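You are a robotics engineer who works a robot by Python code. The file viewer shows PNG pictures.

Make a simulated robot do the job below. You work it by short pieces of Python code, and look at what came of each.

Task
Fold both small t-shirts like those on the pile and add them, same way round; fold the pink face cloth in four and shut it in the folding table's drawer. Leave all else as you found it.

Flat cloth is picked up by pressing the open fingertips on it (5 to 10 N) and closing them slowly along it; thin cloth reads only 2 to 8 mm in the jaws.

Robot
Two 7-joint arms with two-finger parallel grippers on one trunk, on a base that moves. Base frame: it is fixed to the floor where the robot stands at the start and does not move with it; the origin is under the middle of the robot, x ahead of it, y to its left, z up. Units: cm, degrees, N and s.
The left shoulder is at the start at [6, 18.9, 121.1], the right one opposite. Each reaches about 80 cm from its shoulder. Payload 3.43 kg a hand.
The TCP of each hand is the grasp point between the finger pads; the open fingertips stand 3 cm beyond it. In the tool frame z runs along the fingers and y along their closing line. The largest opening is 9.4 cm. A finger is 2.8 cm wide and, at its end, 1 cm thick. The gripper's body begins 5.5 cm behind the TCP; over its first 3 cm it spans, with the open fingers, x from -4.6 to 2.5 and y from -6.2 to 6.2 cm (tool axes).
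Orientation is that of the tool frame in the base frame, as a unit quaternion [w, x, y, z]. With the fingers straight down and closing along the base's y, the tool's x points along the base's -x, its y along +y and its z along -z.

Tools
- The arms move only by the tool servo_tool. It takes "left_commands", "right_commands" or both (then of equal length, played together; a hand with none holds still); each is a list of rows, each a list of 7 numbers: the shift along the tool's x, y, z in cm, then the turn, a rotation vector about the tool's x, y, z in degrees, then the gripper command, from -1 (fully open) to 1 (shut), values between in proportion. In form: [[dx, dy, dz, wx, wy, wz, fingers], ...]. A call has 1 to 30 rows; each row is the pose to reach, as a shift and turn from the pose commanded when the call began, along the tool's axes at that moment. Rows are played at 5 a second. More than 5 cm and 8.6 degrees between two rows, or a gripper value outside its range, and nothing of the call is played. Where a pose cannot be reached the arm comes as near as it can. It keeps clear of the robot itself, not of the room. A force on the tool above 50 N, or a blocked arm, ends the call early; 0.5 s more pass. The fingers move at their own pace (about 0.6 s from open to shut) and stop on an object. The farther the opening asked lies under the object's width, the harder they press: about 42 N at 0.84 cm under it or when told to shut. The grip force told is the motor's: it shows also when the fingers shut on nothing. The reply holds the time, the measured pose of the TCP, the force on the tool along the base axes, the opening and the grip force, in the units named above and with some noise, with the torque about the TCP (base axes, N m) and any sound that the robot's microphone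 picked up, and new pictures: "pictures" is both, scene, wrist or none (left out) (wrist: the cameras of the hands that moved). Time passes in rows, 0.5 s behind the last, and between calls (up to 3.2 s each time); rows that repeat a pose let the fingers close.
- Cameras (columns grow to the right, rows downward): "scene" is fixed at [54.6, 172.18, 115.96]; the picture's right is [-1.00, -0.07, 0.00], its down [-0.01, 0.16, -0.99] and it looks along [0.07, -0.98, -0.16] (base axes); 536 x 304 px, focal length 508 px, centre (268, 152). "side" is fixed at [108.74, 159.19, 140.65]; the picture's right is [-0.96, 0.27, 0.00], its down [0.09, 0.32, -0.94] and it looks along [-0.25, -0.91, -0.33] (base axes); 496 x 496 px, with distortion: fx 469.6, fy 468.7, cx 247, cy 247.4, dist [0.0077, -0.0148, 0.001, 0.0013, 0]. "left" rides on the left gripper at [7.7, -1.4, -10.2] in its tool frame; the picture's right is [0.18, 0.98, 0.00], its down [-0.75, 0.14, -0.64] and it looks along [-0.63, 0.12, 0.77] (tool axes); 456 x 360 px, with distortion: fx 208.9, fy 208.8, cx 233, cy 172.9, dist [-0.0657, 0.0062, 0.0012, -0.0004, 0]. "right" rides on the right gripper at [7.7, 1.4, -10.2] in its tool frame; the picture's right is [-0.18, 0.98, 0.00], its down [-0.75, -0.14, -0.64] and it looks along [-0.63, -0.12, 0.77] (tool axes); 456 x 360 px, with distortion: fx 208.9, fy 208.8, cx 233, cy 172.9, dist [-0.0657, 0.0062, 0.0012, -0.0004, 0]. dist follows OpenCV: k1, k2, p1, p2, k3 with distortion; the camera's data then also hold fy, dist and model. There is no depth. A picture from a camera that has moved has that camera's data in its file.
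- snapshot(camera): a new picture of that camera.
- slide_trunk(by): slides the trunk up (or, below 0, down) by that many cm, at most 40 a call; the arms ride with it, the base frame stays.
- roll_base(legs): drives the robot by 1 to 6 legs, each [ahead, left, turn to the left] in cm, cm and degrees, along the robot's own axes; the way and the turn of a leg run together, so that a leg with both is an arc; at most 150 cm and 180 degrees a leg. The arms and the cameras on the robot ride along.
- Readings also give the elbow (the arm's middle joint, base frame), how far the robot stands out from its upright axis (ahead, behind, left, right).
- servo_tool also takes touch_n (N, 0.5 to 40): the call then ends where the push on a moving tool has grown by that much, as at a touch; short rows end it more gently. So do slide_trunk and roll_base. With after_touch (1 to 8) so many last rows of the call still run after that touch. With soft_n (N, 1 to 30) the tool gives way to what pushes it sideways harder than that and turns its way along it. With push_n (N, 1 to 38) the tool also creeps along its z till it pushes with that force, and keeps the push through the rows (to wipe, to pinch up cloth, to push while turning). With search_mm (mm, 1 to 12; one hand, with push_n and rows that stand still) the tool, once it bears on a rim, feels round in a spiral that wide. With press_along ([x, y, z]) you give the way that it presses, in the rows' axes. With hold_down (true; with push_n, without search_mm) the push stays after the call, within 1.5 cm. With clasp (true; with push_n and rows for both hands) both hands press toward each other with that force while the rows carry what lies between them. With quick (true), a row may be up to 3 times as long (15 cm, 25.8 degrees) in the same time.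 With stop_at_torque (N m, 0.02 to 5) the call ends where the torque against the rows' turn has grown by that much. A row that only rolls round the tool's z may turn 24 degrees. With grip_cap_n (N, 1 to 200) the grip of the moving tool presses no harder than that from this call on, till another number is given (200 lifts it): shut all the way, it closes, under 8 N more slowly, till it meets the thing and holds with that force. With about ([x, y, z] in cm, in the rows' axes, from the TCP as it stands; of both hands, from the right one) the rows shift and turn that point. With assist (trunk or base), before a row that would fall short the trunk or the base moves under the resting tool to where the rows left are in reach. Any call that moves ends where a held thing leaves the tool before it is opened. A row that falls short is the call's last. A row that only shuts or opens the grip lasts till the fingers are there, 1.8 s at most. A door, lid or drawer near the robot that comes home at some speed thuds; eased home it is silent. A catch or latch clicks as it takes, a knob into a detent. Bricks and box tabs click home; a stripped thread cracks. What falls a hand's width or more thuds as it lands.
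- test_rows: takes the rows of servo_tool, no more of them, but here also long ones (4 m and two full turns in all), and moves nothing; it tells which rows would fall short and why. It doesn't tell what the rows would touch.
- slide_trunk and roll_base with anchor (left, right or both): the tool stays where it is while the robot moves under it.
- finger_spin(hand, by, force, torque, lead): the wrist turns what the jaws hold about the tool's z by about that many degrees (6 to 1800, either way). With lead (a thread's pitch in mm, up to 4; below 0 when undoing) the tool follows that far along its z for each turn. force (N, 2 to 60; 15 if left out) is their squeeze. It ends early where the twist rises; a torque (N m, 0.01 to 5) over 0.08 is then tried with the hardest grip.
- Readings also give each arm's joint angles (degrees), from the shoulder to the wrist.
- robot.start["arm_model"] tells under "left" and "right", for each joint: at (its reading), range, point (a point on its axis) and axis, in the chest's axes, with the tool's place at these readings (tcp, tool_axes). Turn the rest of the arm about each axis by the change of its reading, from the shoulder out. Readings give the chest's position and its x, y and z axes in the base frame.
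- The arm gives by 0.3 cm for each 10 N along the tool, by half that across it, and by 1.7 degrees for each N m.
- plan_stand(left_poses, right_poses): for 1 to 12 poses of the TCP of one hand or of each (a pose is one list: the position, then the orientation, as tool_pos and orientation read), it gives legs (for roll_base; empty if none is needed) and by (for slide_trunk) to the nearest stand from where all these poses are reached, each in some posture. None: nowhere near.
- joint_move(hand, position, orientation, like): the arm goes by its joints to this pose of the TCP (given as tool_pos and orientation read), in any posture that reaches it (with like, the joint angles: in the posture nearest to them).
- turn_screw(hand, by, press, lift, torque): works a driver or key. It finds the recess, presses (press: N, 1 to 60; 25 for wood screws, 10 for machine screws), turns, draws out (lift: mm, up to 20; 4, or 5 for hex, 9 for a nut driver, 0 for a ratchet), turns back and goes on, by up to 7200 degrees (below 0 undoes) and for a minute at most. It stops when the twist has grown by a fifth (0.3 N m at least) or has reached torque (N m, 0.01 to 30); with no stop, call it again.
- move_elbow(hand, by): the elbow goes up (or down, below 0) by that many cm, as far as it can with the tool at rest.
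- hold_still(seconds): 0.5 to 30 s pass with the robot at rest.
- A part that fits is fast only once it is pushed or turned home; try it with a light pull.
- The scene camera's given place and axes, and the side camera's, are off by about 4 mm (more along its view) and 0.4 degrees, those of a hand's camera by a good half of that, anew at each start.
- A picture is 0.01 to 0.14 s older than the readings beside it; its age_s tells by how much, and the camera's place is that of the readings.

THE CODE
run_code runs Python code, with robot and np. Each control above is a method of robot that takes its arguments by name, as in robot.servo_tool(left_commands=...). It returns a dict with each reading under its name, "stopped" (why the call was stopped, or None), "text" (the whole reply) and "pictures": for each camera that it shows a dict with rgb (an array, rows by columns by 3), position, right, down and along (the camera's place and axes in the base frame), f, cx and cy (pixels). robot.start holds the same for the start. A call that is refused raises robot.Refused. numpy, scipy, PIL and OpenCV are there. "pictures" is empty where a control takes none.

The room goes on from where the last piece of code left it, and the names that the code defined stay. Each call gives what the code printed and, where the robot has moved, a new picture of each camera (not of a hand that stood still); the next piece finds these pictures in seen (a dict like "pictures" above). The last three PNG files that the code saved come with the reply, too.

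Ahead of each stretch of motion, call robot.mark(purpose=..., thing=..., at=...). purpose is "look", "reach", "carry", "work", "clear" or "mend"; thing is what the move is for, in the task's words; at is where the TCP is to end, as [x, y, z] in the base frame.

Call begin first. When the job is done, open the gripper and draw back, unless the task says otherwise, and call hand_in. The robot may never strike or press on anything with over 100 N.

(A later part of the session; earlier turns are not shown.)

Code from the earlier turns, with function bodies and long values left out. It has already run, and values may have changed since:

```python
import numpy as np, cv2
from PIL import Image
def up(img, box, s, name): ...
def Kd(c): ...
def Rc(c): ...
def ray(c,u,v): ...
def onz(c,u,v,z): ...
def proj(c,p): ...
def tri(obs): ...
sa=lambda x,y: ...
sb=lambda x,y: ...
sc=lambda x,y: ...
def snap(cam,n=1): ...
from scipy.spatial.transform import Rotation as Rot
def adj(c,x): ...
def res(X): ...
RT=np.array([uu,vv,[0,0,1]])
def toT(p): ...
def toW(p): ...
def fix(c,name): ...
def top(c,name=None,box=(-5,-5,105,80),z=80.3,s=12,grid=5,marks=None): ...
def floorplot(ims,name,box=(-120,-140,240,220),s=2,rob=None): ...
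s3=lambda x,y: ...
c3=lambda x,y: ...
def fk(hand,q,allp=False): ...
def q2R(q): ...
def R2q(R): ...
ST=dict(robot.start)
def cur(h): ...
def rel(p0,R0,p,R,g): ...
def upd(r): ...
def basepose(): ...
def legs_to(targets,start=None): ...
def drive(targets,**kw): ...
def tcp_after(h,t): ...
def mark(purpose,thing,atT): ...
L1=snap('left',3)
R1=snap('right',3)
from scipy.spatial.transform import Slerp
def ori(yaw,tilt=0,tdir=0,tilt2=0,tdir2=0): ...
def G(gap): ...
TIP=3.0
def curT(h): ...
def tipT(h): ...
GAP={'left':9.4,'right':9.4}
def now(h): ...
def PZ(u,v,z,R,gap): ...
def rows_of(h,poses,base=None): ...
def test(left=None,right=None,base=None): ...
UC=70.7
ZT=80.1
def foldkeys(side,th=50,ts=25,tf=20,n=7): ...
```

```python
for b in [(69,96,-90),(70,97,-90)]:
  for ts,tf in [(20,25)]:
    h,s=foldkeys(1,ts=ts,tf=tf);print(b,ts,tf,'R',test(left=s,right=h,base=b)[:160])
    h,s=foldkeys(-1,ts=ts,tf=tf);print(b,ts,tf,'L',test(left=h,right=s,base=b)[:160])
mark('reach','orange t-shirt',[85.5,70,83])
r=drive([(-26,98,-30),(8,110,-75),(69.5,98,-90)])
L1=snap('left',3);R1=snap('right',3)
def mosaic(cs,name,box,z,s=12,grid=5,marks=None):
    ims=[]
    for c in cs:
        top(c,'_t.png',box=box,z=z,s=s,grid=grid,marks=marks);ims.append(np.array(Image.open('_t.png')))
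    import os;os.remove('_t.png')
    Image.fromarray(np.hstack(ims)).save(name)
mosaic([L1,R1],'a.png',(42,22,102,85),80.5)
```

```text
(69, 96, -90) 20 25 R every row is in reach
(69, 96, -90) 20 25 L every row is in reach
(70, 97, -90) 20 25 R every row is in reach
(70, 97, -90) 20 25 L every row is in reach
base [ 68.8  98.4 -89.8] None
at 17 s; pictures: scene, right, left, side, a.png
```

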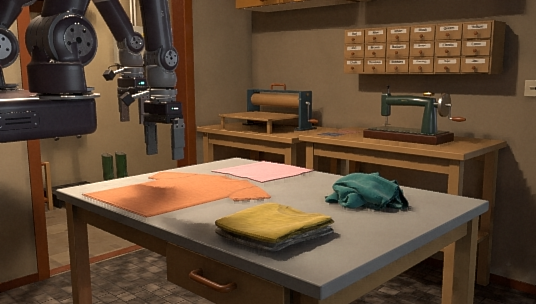

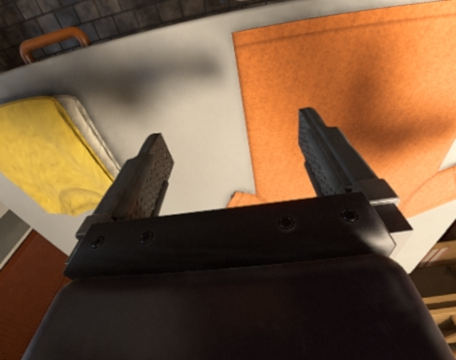

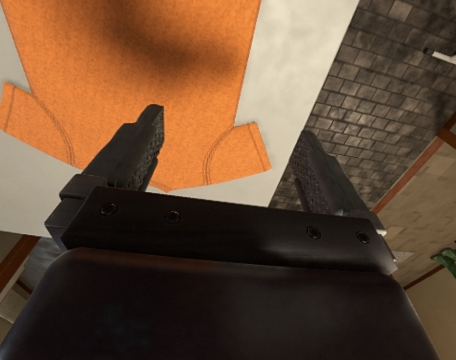

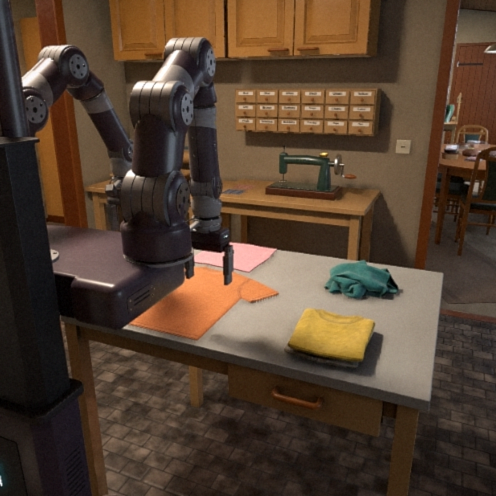

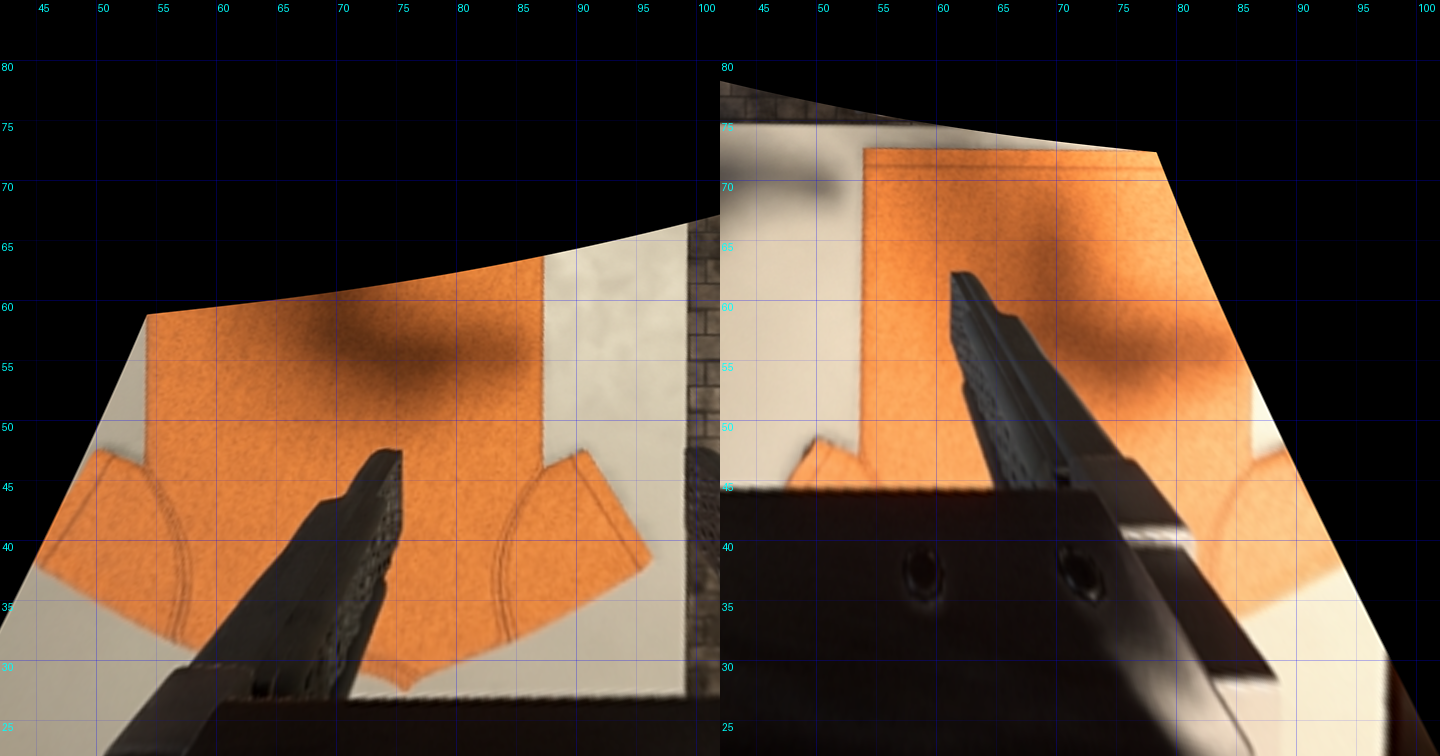

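```python
def interp(keys,ts):
    P=np.array([k[0] for k in keys]);g=np.array([k[2] for k in keys],float);n=len(keys)
    sl=Slerp(np.arange(n),Rot.from_matrix(np.array([k[1] for k in keys])))
    return [(np.array([np.interp(t,np.arange(n),P[:,i]) for i in range(3)]),sl(t).as_matrix(),float(np.interp(t,np.arange(n),g))) for t in ts]
def plan(K,step=3.5,ang=7.5,gstep=3.0,ease=True):
    n=len(next(iter(K.values())));cost=np.zeros(n-1)
    for h,keys in K.items():
        for i in range(n-1):
            a,b=keys[i],keys[i+1]
            d=max(np.linalg.norm(b[0]-a[0]),np.linalg.norm(b[0]-b[1][:,2]*TIP-a[0]+a[1][:,2]*TIP))
            an=np.degrees(Rot.from_matrix(a[1].T@b[1]).magnitude())
            cost[i]=max(cost[i],d/step,an/ang,abs(b[2]-a[2])/gstep,1e-3)
    cum=np.r_[0,np.cumsum(cost)];T=cum[-1]
    if ease and T>1.5:
        N=int(np.ceil(T+1.0));w=np.ones(N);w[0]=w[-1]=0.5
    else:
        N=max(1,int(np.ceil(T)));w=np.ones(N)
    s=np.cumsum(w)/w.sum()*T
    ts=np.clip(np.interp(s,cum,np.arange(n)),0,n-1)
    return {h:interp(k,ts) for h,k in K.items()}
def report(hs=('left','right')):
    for h in hs:
        p,R=tipT(h);print(' ',h,'tip',p.round(2),'dir',R[:,2].round(2),'gap',ST[h+'_finger_gap'],'grip',ST[h+'_grip_force'],'F',(RT@np.array(ST[h+'_ft_force'])).round(1),'q',np.round(ST[h+'_joint angles']).astype(int).tolist())
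def play(PL,check=True,**kw):
    N=len(next(iter(PL.values())));nch=int(np.ceil(N/30));ch=int(np.ceil(N/nch))
    if check:
        idx=sorted(set(list(range(0,N,int(np.ceil(N/29))))+[N-1]))
        t=test(**{h:[v[i] for i in idx] for h,v in PL.items()})
        if 'every row' not in t: print('NOT RUN:',t);return None
    for i in range(0,N,ch):
        r=upd(robot.servo_tool(**{h+'_commands':rows_of(h,v[i:i+ch]) for h,v in PL.items()},**kw))
        for h,v in PL.items(): GAP[h]=v[i:i+ch][-1][2]
        if r['stopped']: print('STOPPED',r['stopped']);break
    extra=[l for l in r['text'].split('\n') if not l.startswith(('left_','right_','time','trunk','robot x','stands','chest'))]
    if extra: print(extra)
    report(PL.keys());return r
def move(left=None,right=None,step=3.5,ang=7.5,gstep=3.0,hold=0,ease=True,**kw):
    K={h:[now(h)]+list(k) for h,k in (('left',left),('right',right)) if k}
    PL=plan(K,step,ang,gstep,ease)
    for h in PL: PL[h]+= [PL[h][-1]]*hold
    return play(PL,**kw)
UC=70.65
Rf=ori(-90)
# reach test for the whole fold from this stand
def sidearc(p0,p1,H,R0,R1,n=8):
    out=[];sl=Slerp([0,1],Rot.from_matrix([R0,R1]))
    for a in np.linspace(0,1,n+1)[1:]:
        w=(1-np.cos(a*np.pi))/2;p=np.array(p0)*(1-w)+np.array(p1)*w;p[2]+=H*np.sin(a*np.pi)
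        out.append((p,sl(a).as_matrix(),0))
    return out
for s in (1,-1):
    o=0 if s>0 else 180
    hem=[PZ(UC+s*14.5,69,80.4,Rf,3)]+sidearc([UC+s*13.2,69,80.4],[UC+s*4.8,69,82.3],3,Rf,ori(-90,45,o))
    slv=[PZ(UC+s*21.6,40,80.4,Rf,5)]+sidearc([UC+s*19.3,40,80.4],[UC-s*0.6,40,82.5],8,Rf,ori(-90,25,o,25,-90))
    print(test(left=slv,right=hem) if s>0 else test(left=hem,right=slv))
```

```text
every row is in reach
every row is in reach
at 17 s; pictures: scene, side
```

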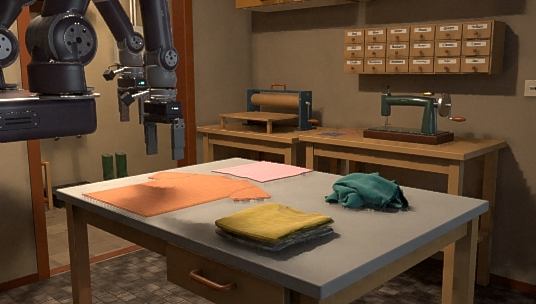

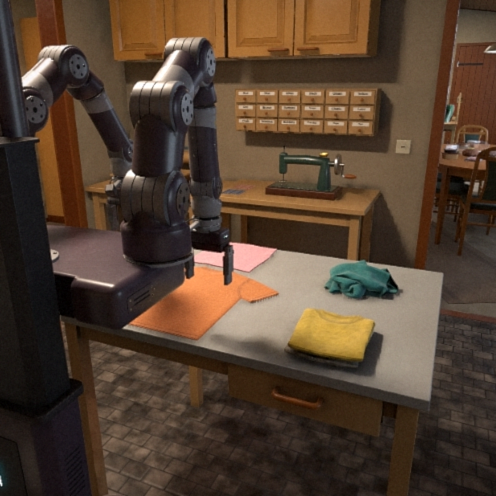

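```python
mark('reach','orange t-shirt',[85.1,69,83.4])
r=move(left=[PZ(91,43,90,Rf,6),PZ(92.2,40,82,Rf,5)],right=[PZ(76,68.5,87,Rf,4.5),PZ(85.0,69,82,Rf,3.2)])
def wr(h,n=2,name=None,s=2):
    c=snap(h,n)
    if name: up(c['rgb'],(0,0,456,360),s,name)
    return c
def tips(h):
    p,R=tipT(h);g=ST[h+'_finger_gap'];return [p+R[:,1]*g/2,p-R[:,1]*g/2]
L1=wr('left');R1=wr('right')
top(L1,'a.png',(78,28,102,52),80.5,s=30,marks=tips('left'));_=top(R1,'b.png',(72,58,96,80),80.5,s=30,marks=tips('right'))
```

```text
["left joints allow a turn about the tool's z of: [160.0, -170.0]", "right joints allow a turn about the tool's z of: [110.0, -220.0]"]
  left tip [92.1  40.15 82.09] dir [-0. -0. -1.] gap 5.18 grip 0.0 F [-0.  -0.3  0.1] q [4, 75, 10, 53, 0, 42, -5]
  right tip [85.04 69.17 82.09] dir [-0.  0. -1.] gap 3.1 grip 0.0 F [ 0.   0.1 -0.1] q [-56, 56, 22, 83, 0, 20, 56]
at 21 s; pictures: scene, right, left, side, a.png, b.png
```

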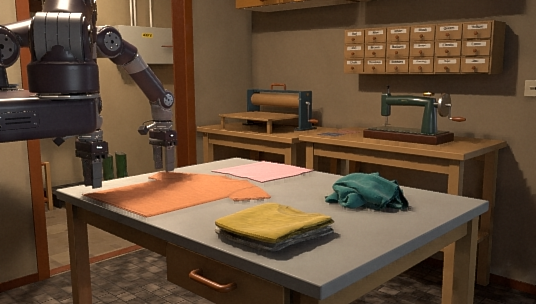

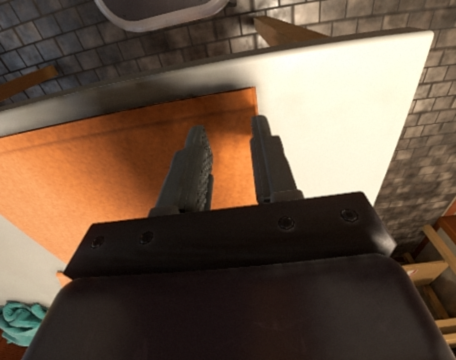

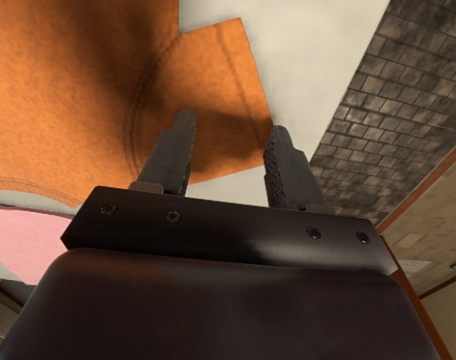

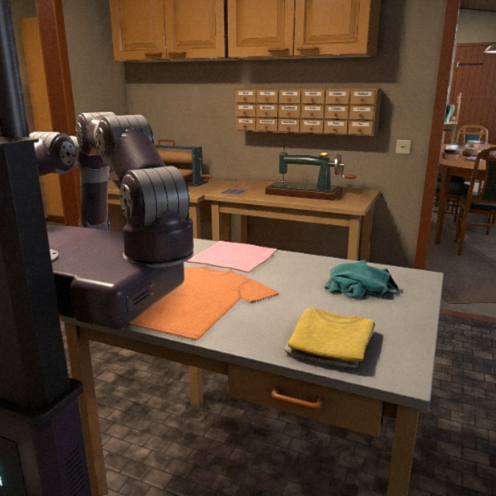

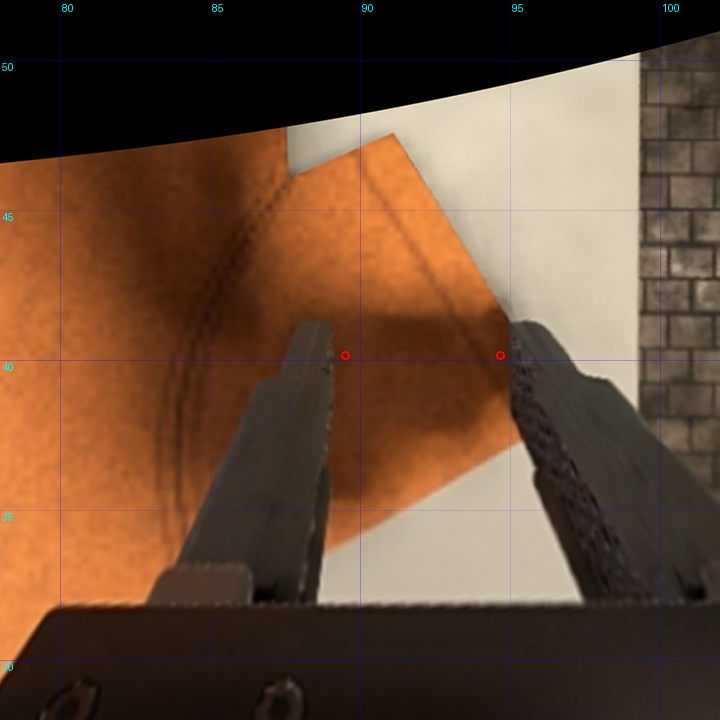

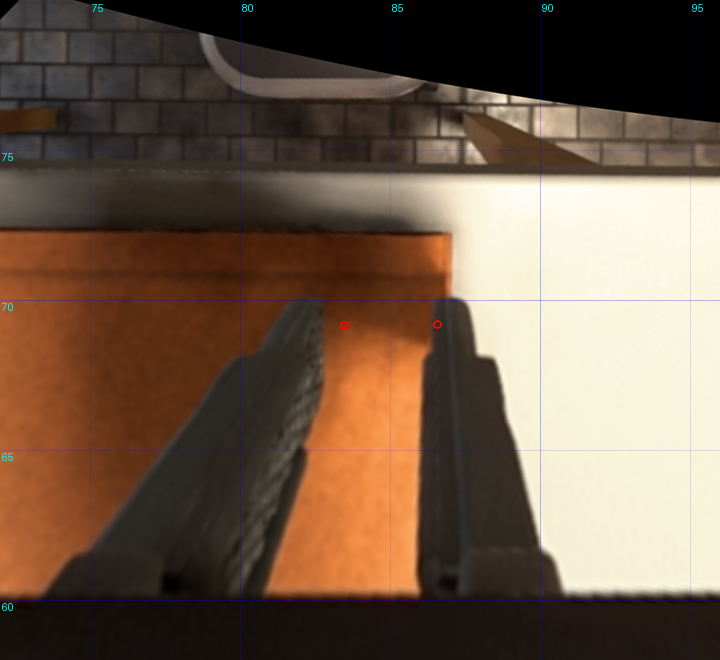

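```python
def pinch(spec,force=7,nwait=6,nclose=10,z0=None,**kw):
    """spec: hand -> (down, fixed) fixed: table-frame direction (deg) toward the finger that stays, or None"""
    PL={}
    for h,(down,fixed,frac) in spec.items():
        p,R,g=now(h);p=p+R[:,2]*down
        d=np.zeros(3)
        if fixed is not None:
            f=np.array([np.cos(np.radians(fixed)),np.sin(np.radians(fixed)),0]);d=R[:,1]*np.sign(R[:,1]@f)
        PL[h]=[(p,R,g)]*nwait+[(p+d*g/2*a*frac,R,g*(1-a)) for a in np.linspace(0,1,nclose+1)[1:]]
        PL[h]+=[PL[h][-1]]*2
    return play(PL,check=False,push_n=force,**kw)
mark('work','orange t-shirt',[83.4,69,83.4])
r=pinch({'left':(1.0,180,1),'right':(1.0,180,1)})
L1=wr('left',name='a.png');R1=wr('right',name='b.png')
for zz in (20,25,30): print(zz,[toT(onz(R1,u,v,zz)).round(1) for u,v in [(100,0),(130,30),(200,15),(228,0)]])
```

```text
["left joints allow a turn about the tool's z of: [170.0, -170.0]", "right joints allow a turn about the tool's z of: [110.0, -220.0]"]
  left tip [89.63 40.02 80.29] dir [ 0.   -0.01 -1.  ] gap 0.48 grip 5.7 F [ 2.3 -0.2  7.1] q [1, 78, 9, 50, 0, 42, -2]
  right tip [83.55 69.07 79.99] dir [ 0. -0. -1.] gap 0.48 grip 9.3 F [2.3 0.8 7.3] q [-55, 58, 24, 83, 0, 16, 56]
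20 [array([48.5, 86. , 20. ]), array([53.6, 77.1, 20. ]), array([75.2, 76.4, 20. ]), array([83.8, 78.4, 20. ])]
25 [array([51. , 85.4, 25. ]), array([55.7, 77.1, 25. ]), array([75.9, 76.4, 25. ]), array([83.9, 78.3, 25. ])]
30 [array([53.5, 84.7, 30. ]), array([57.9, 77.1, 30. ]), array([76.5, 76.5, 30. ]), array([84. , 78.2, 30. ])]
at 25 s; pictures: scene, right, left, side, a.png, b.png
```

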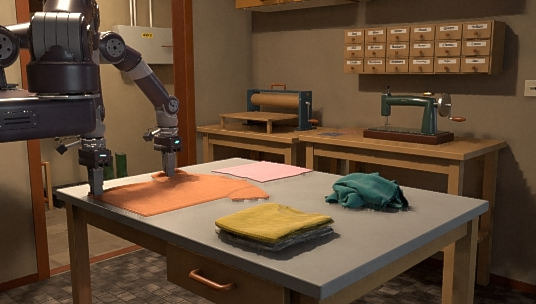

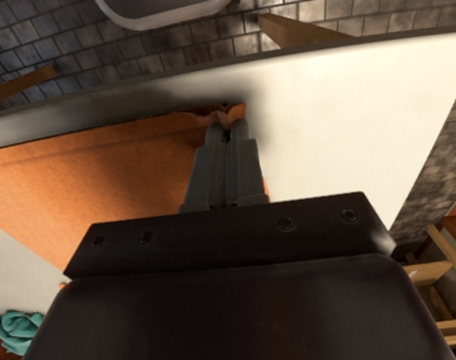

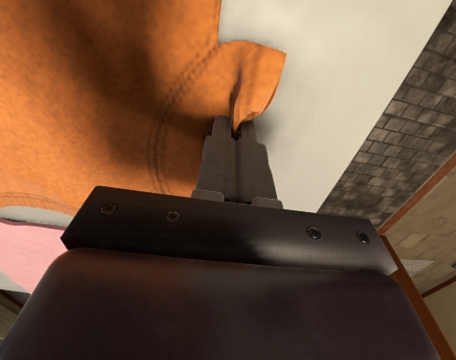

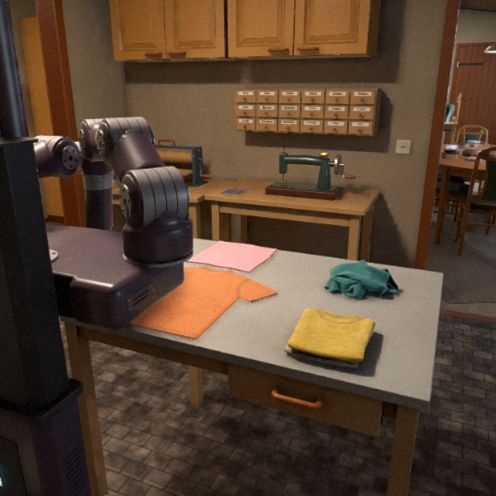

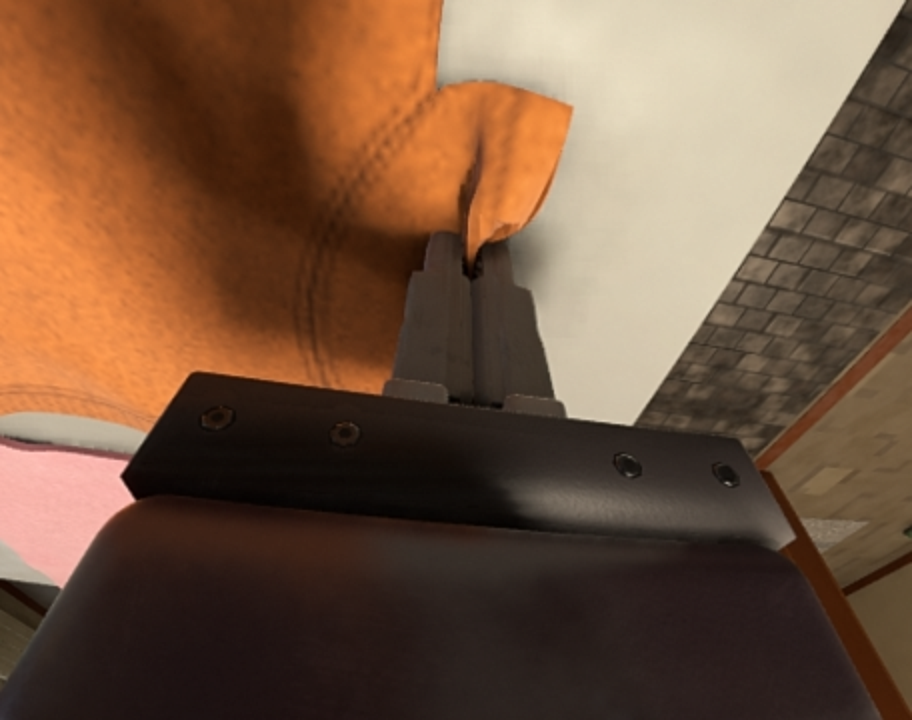

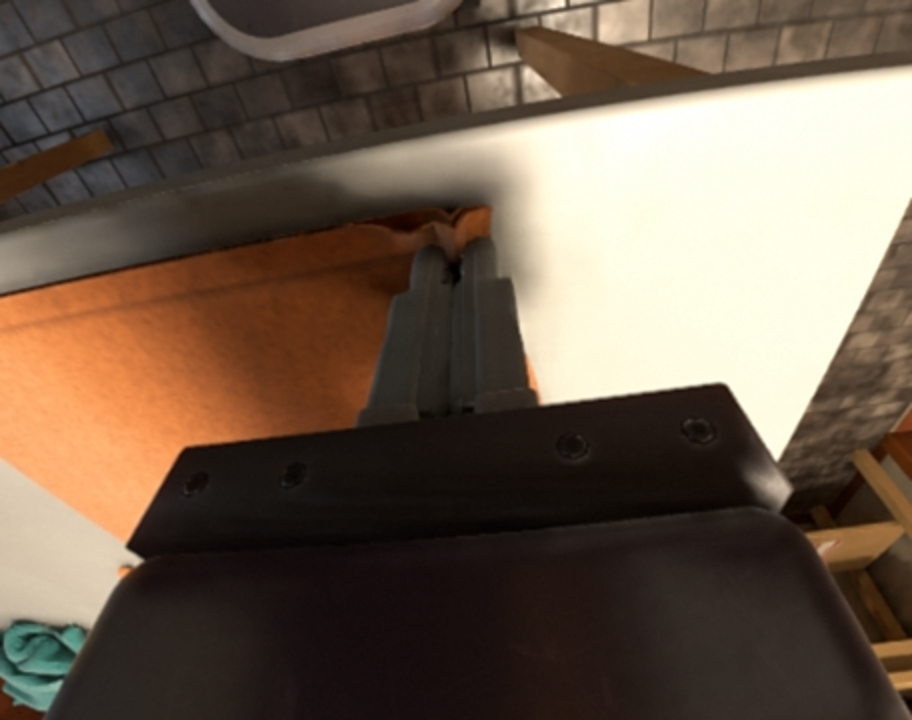

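```python
mark('work','orange t-shirt',[73.5,69,84.4])
hem=sidearc(now('right')[0],[UC+4.9,69,82.2],3.2,Rf,ori(-90,45,0))
slv=sidearc(now('left')[0],[UC-0.4,40,82.6],8,Rf,ori(-90,25,0,20,-90))
r=move(left=slv,right=hem,step=2.2,hold=1)
L1=wr('left',name='a.png');R1=wr('right',name='b.png');C1=snap('scene',3);up(C1['rgb'],(60,130,300,240),6,'c.png')
```

```text
["left joints allow a turn about the tool's z of: [230.0, -110.0]", "right joints allow a turn about the tool's z of: [280.0, -90.0]"]
  left tip [70.33 40.   82.37] dir [ 0.42 -0.3  -0.85] gap 0.45 grip 5.0 F [-0.5 -0.7  0.3] q [-32, 80, 12, 43, -42, 50, 65]
  right tip [75.36 69.06 81.86] dir [ 0.71 -0.   -0.71] gap 0.45 grip 7.8 F [ 0.1 -0.3 -0.3] q [-20, 23, 93, 60, 107, 44, -84]
at 29 s; pictures: scene, right, left, side, a.png, b.png, c.png
```

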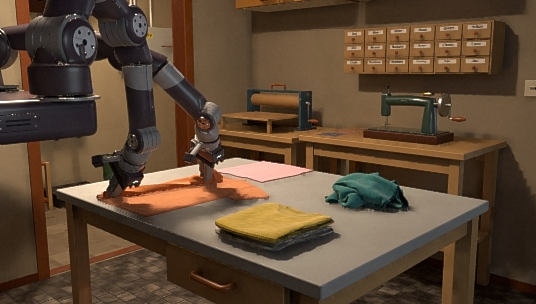

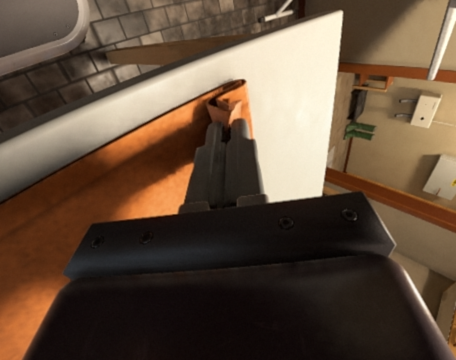

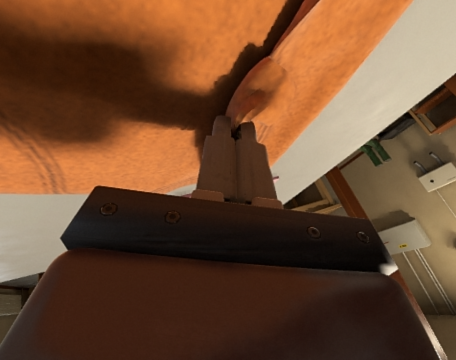

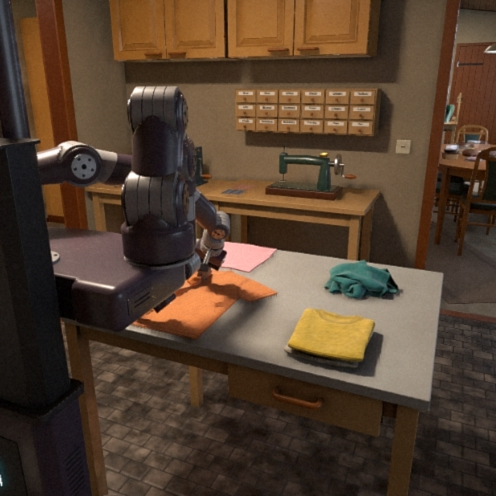

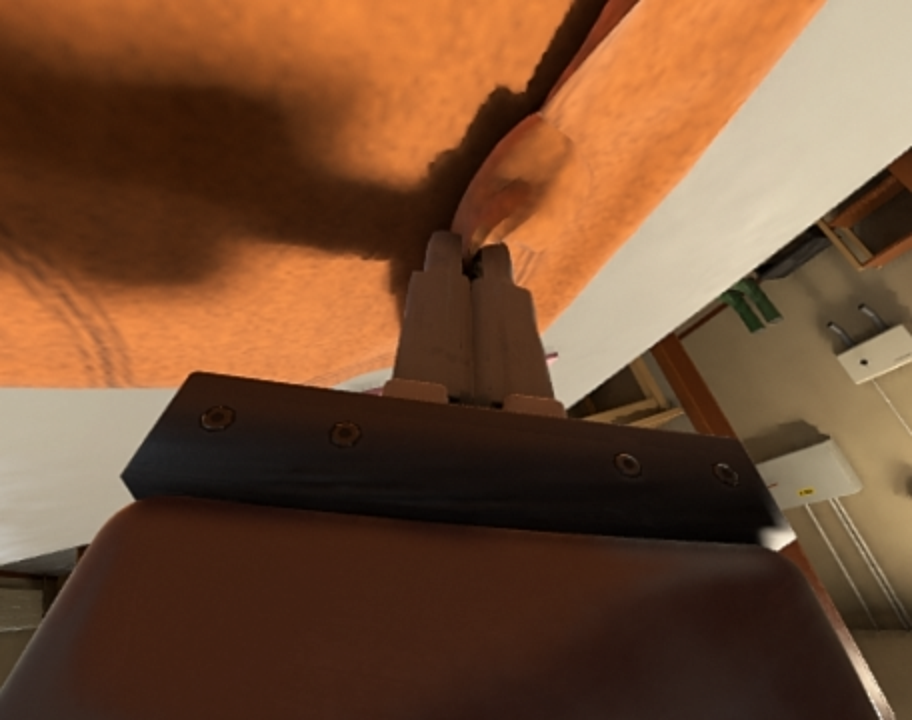

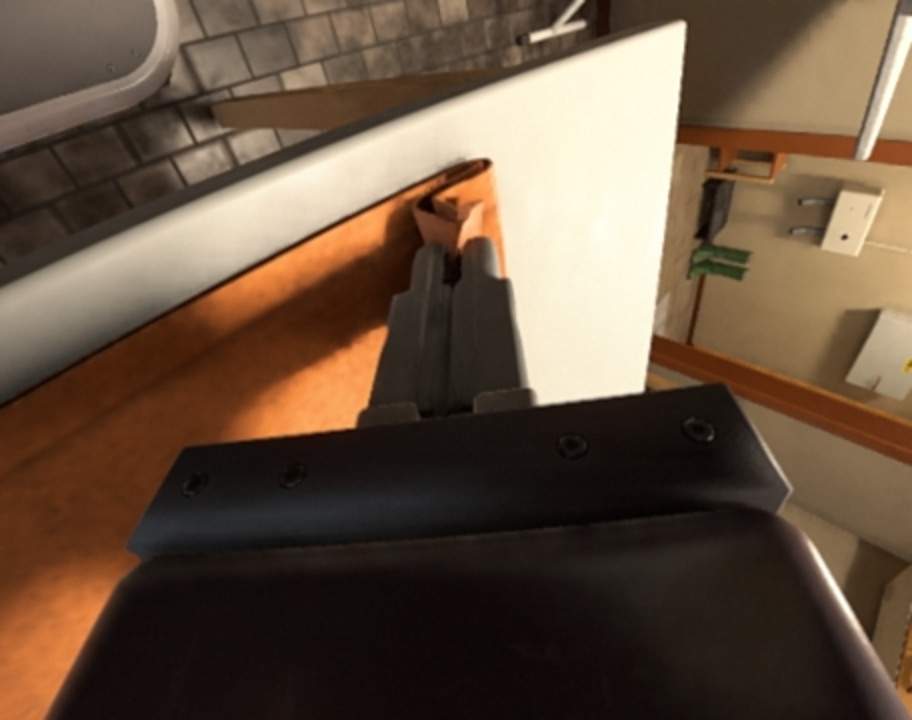

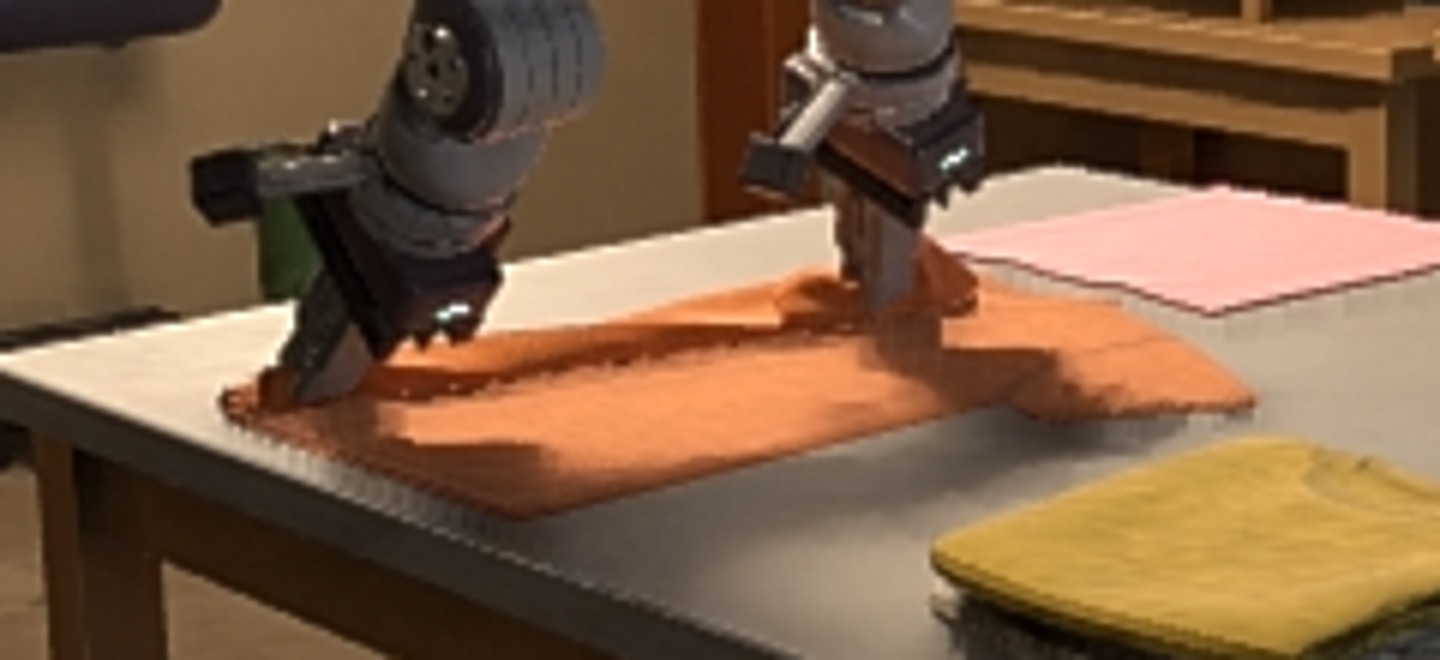

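```python
mosaic([L1,R1],'a.png',(58,25,95,78),81.0,s=18,marks=[(79.6,v) for v in range(30,75,5)])
```

```text
at 29 s; pictures: a.png
```

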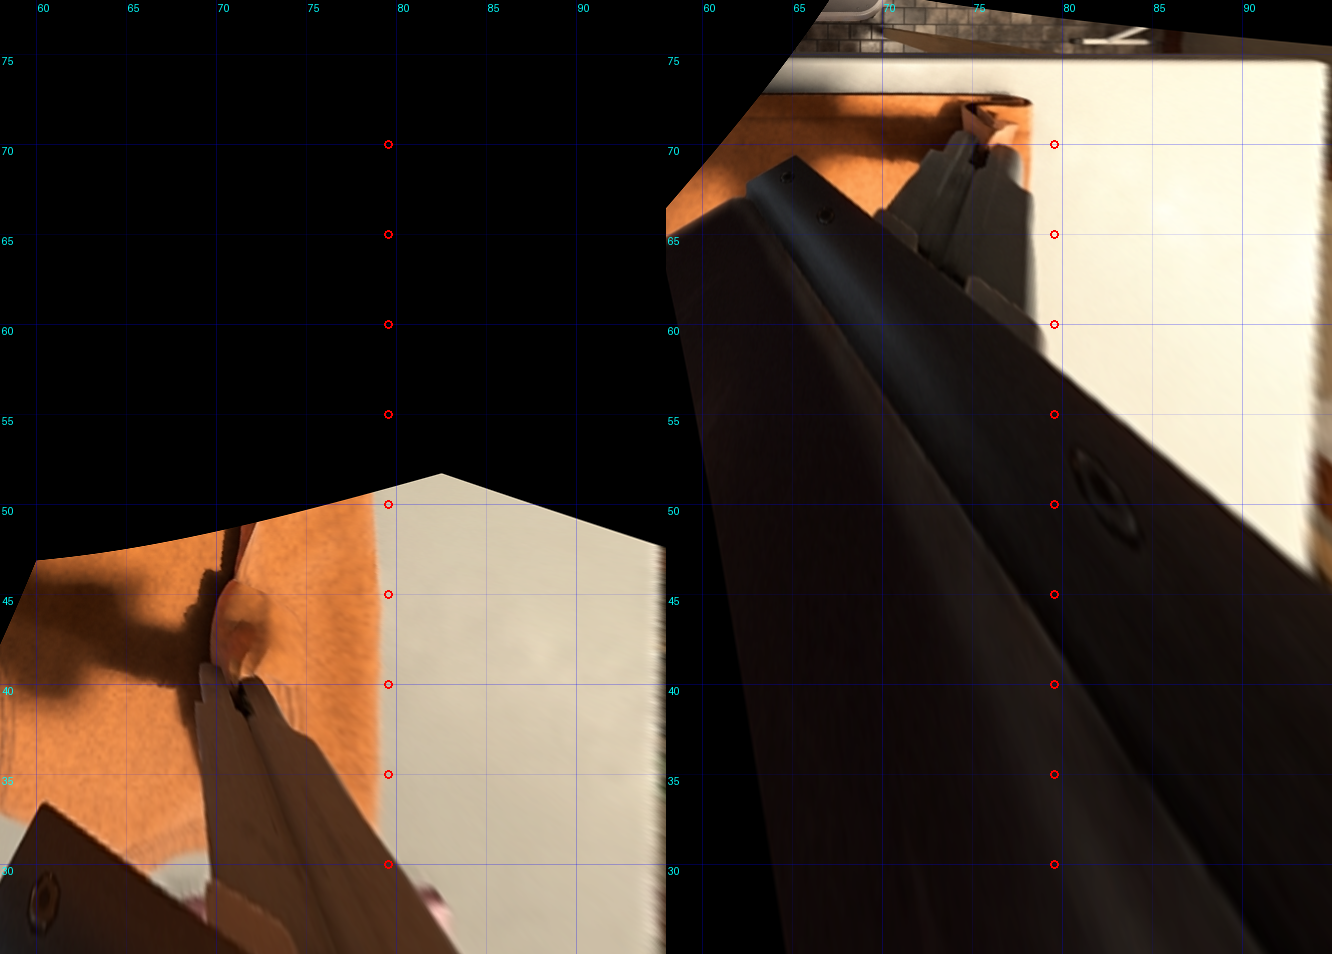

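```python
mark('clear','orange t-shirt',[64,69,92])
pl,Rl,_=now('left');pr,Rr,_=now('right')
r=move(left=[(pl+[0.3,0,0.4],Rl,2.6),(pl+[-3,0.5,1.5],Rl,3.2),(pl+[-4,2,7],ori(-90,12,0,10,-90),3.2)],
       right=[(pr+[0.6,0,0.7],Rr,2.4),(pr+[-2.5,0,2.2],Rr,3.2),(pr+[-8,0,8],ori(-90,25,0),4)],step=2.5,gstep=1.0)
L1=wr('left',name='a.png');R1=wr('right',name='b.png');C1=snap('scene',3);up(C1['rgb'],(60,130,300,240),6,'c.png')
```

```text
["left joints allow a turn about the tool's z of: [210.0, -130.0]", "right joints allow a turn about the tool's z of: [280.0, -130.0]"]
  left tip [66.33 42.02 89.35] dir [ 0.2  -0.17 -0.96] gap 3.17 grip 0.1 F [-0.2 -0.4  0. ] q [-30, 66, 12, 54, -21, 47, 45]
  right tip [67.39 68.94 89.9 ] dir [ 0.42 -0.   -0.91] gap 3.87 grip 0.1 F [-0.2 -0.4 -0.6] q [-17, 2, 76, 94, 89, 24, -69]
at 31 s; pictures: scene, right, left, side, a.png, b.png, c.png
```

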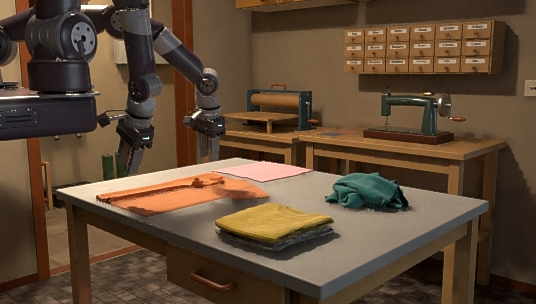

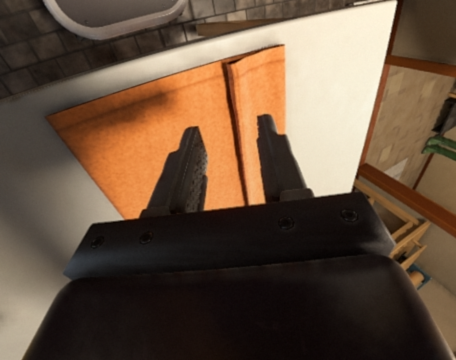

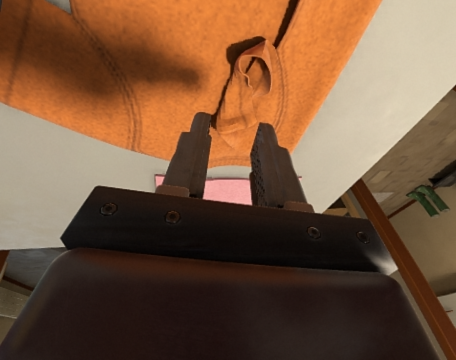

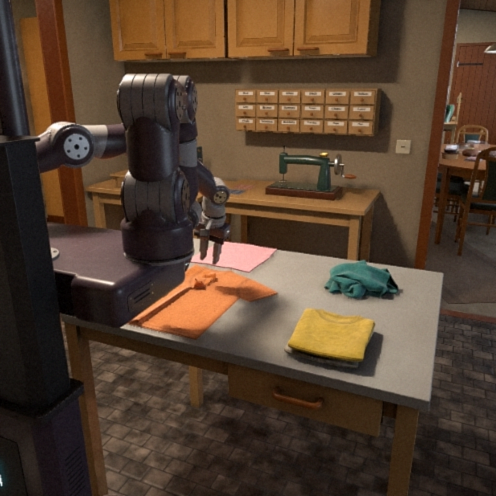

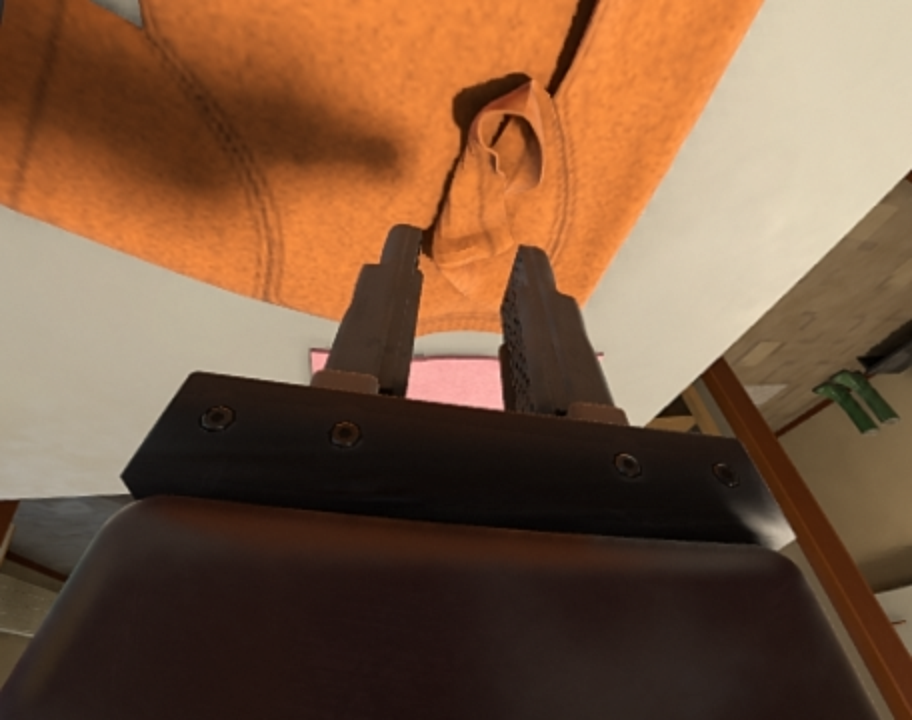

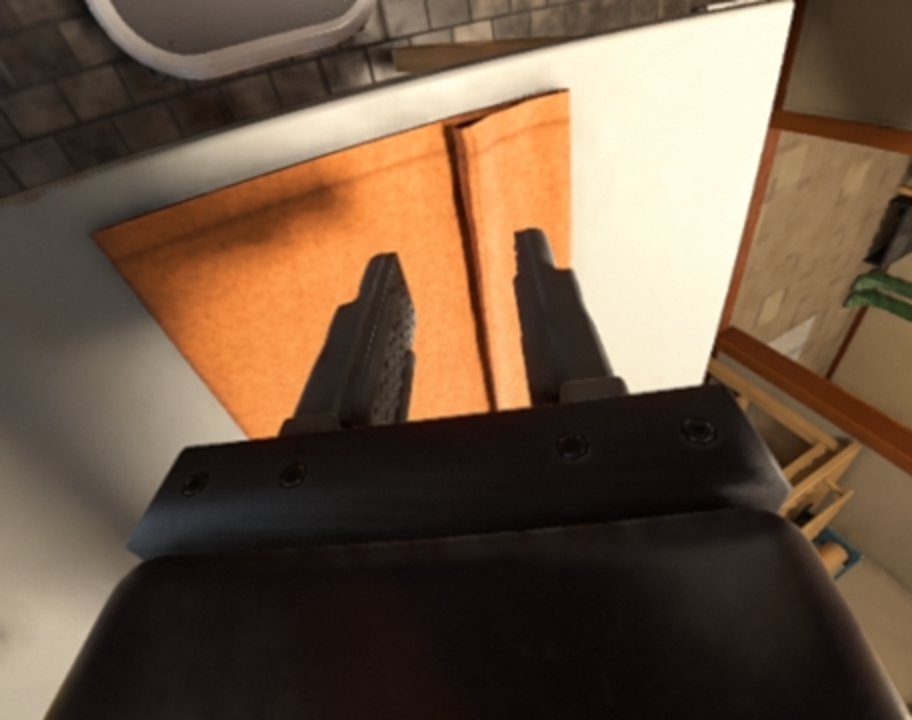

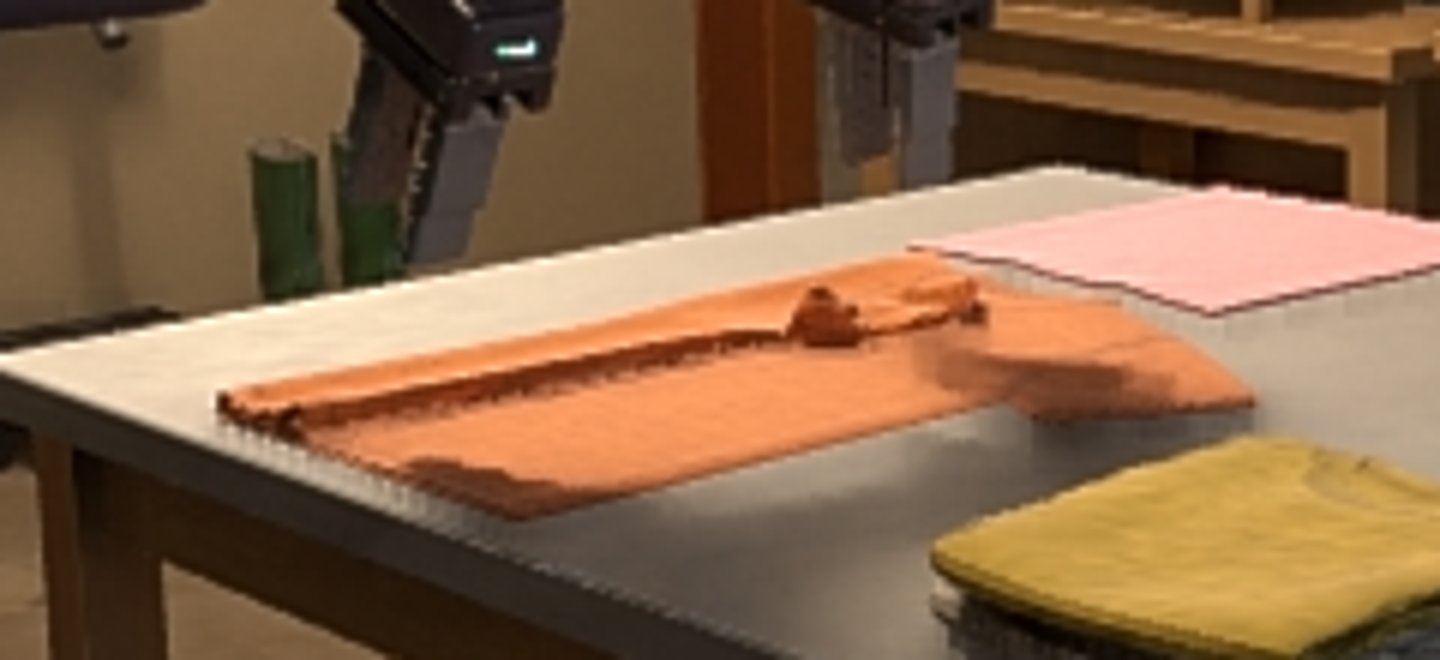

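```python
mosaic([L1,R1],'a.png',(50,25,88,78),80.8,s=18,marks=[(79.6,v) for v in range(30,75,5)])
up(L1['rgb'],(190,20,320,170),8,'b.png');up(R1['rgb'],(190,30,320,210),7,'c.png')
```

```text
at 31 s; pictures: a.png, b.png, c.png
```

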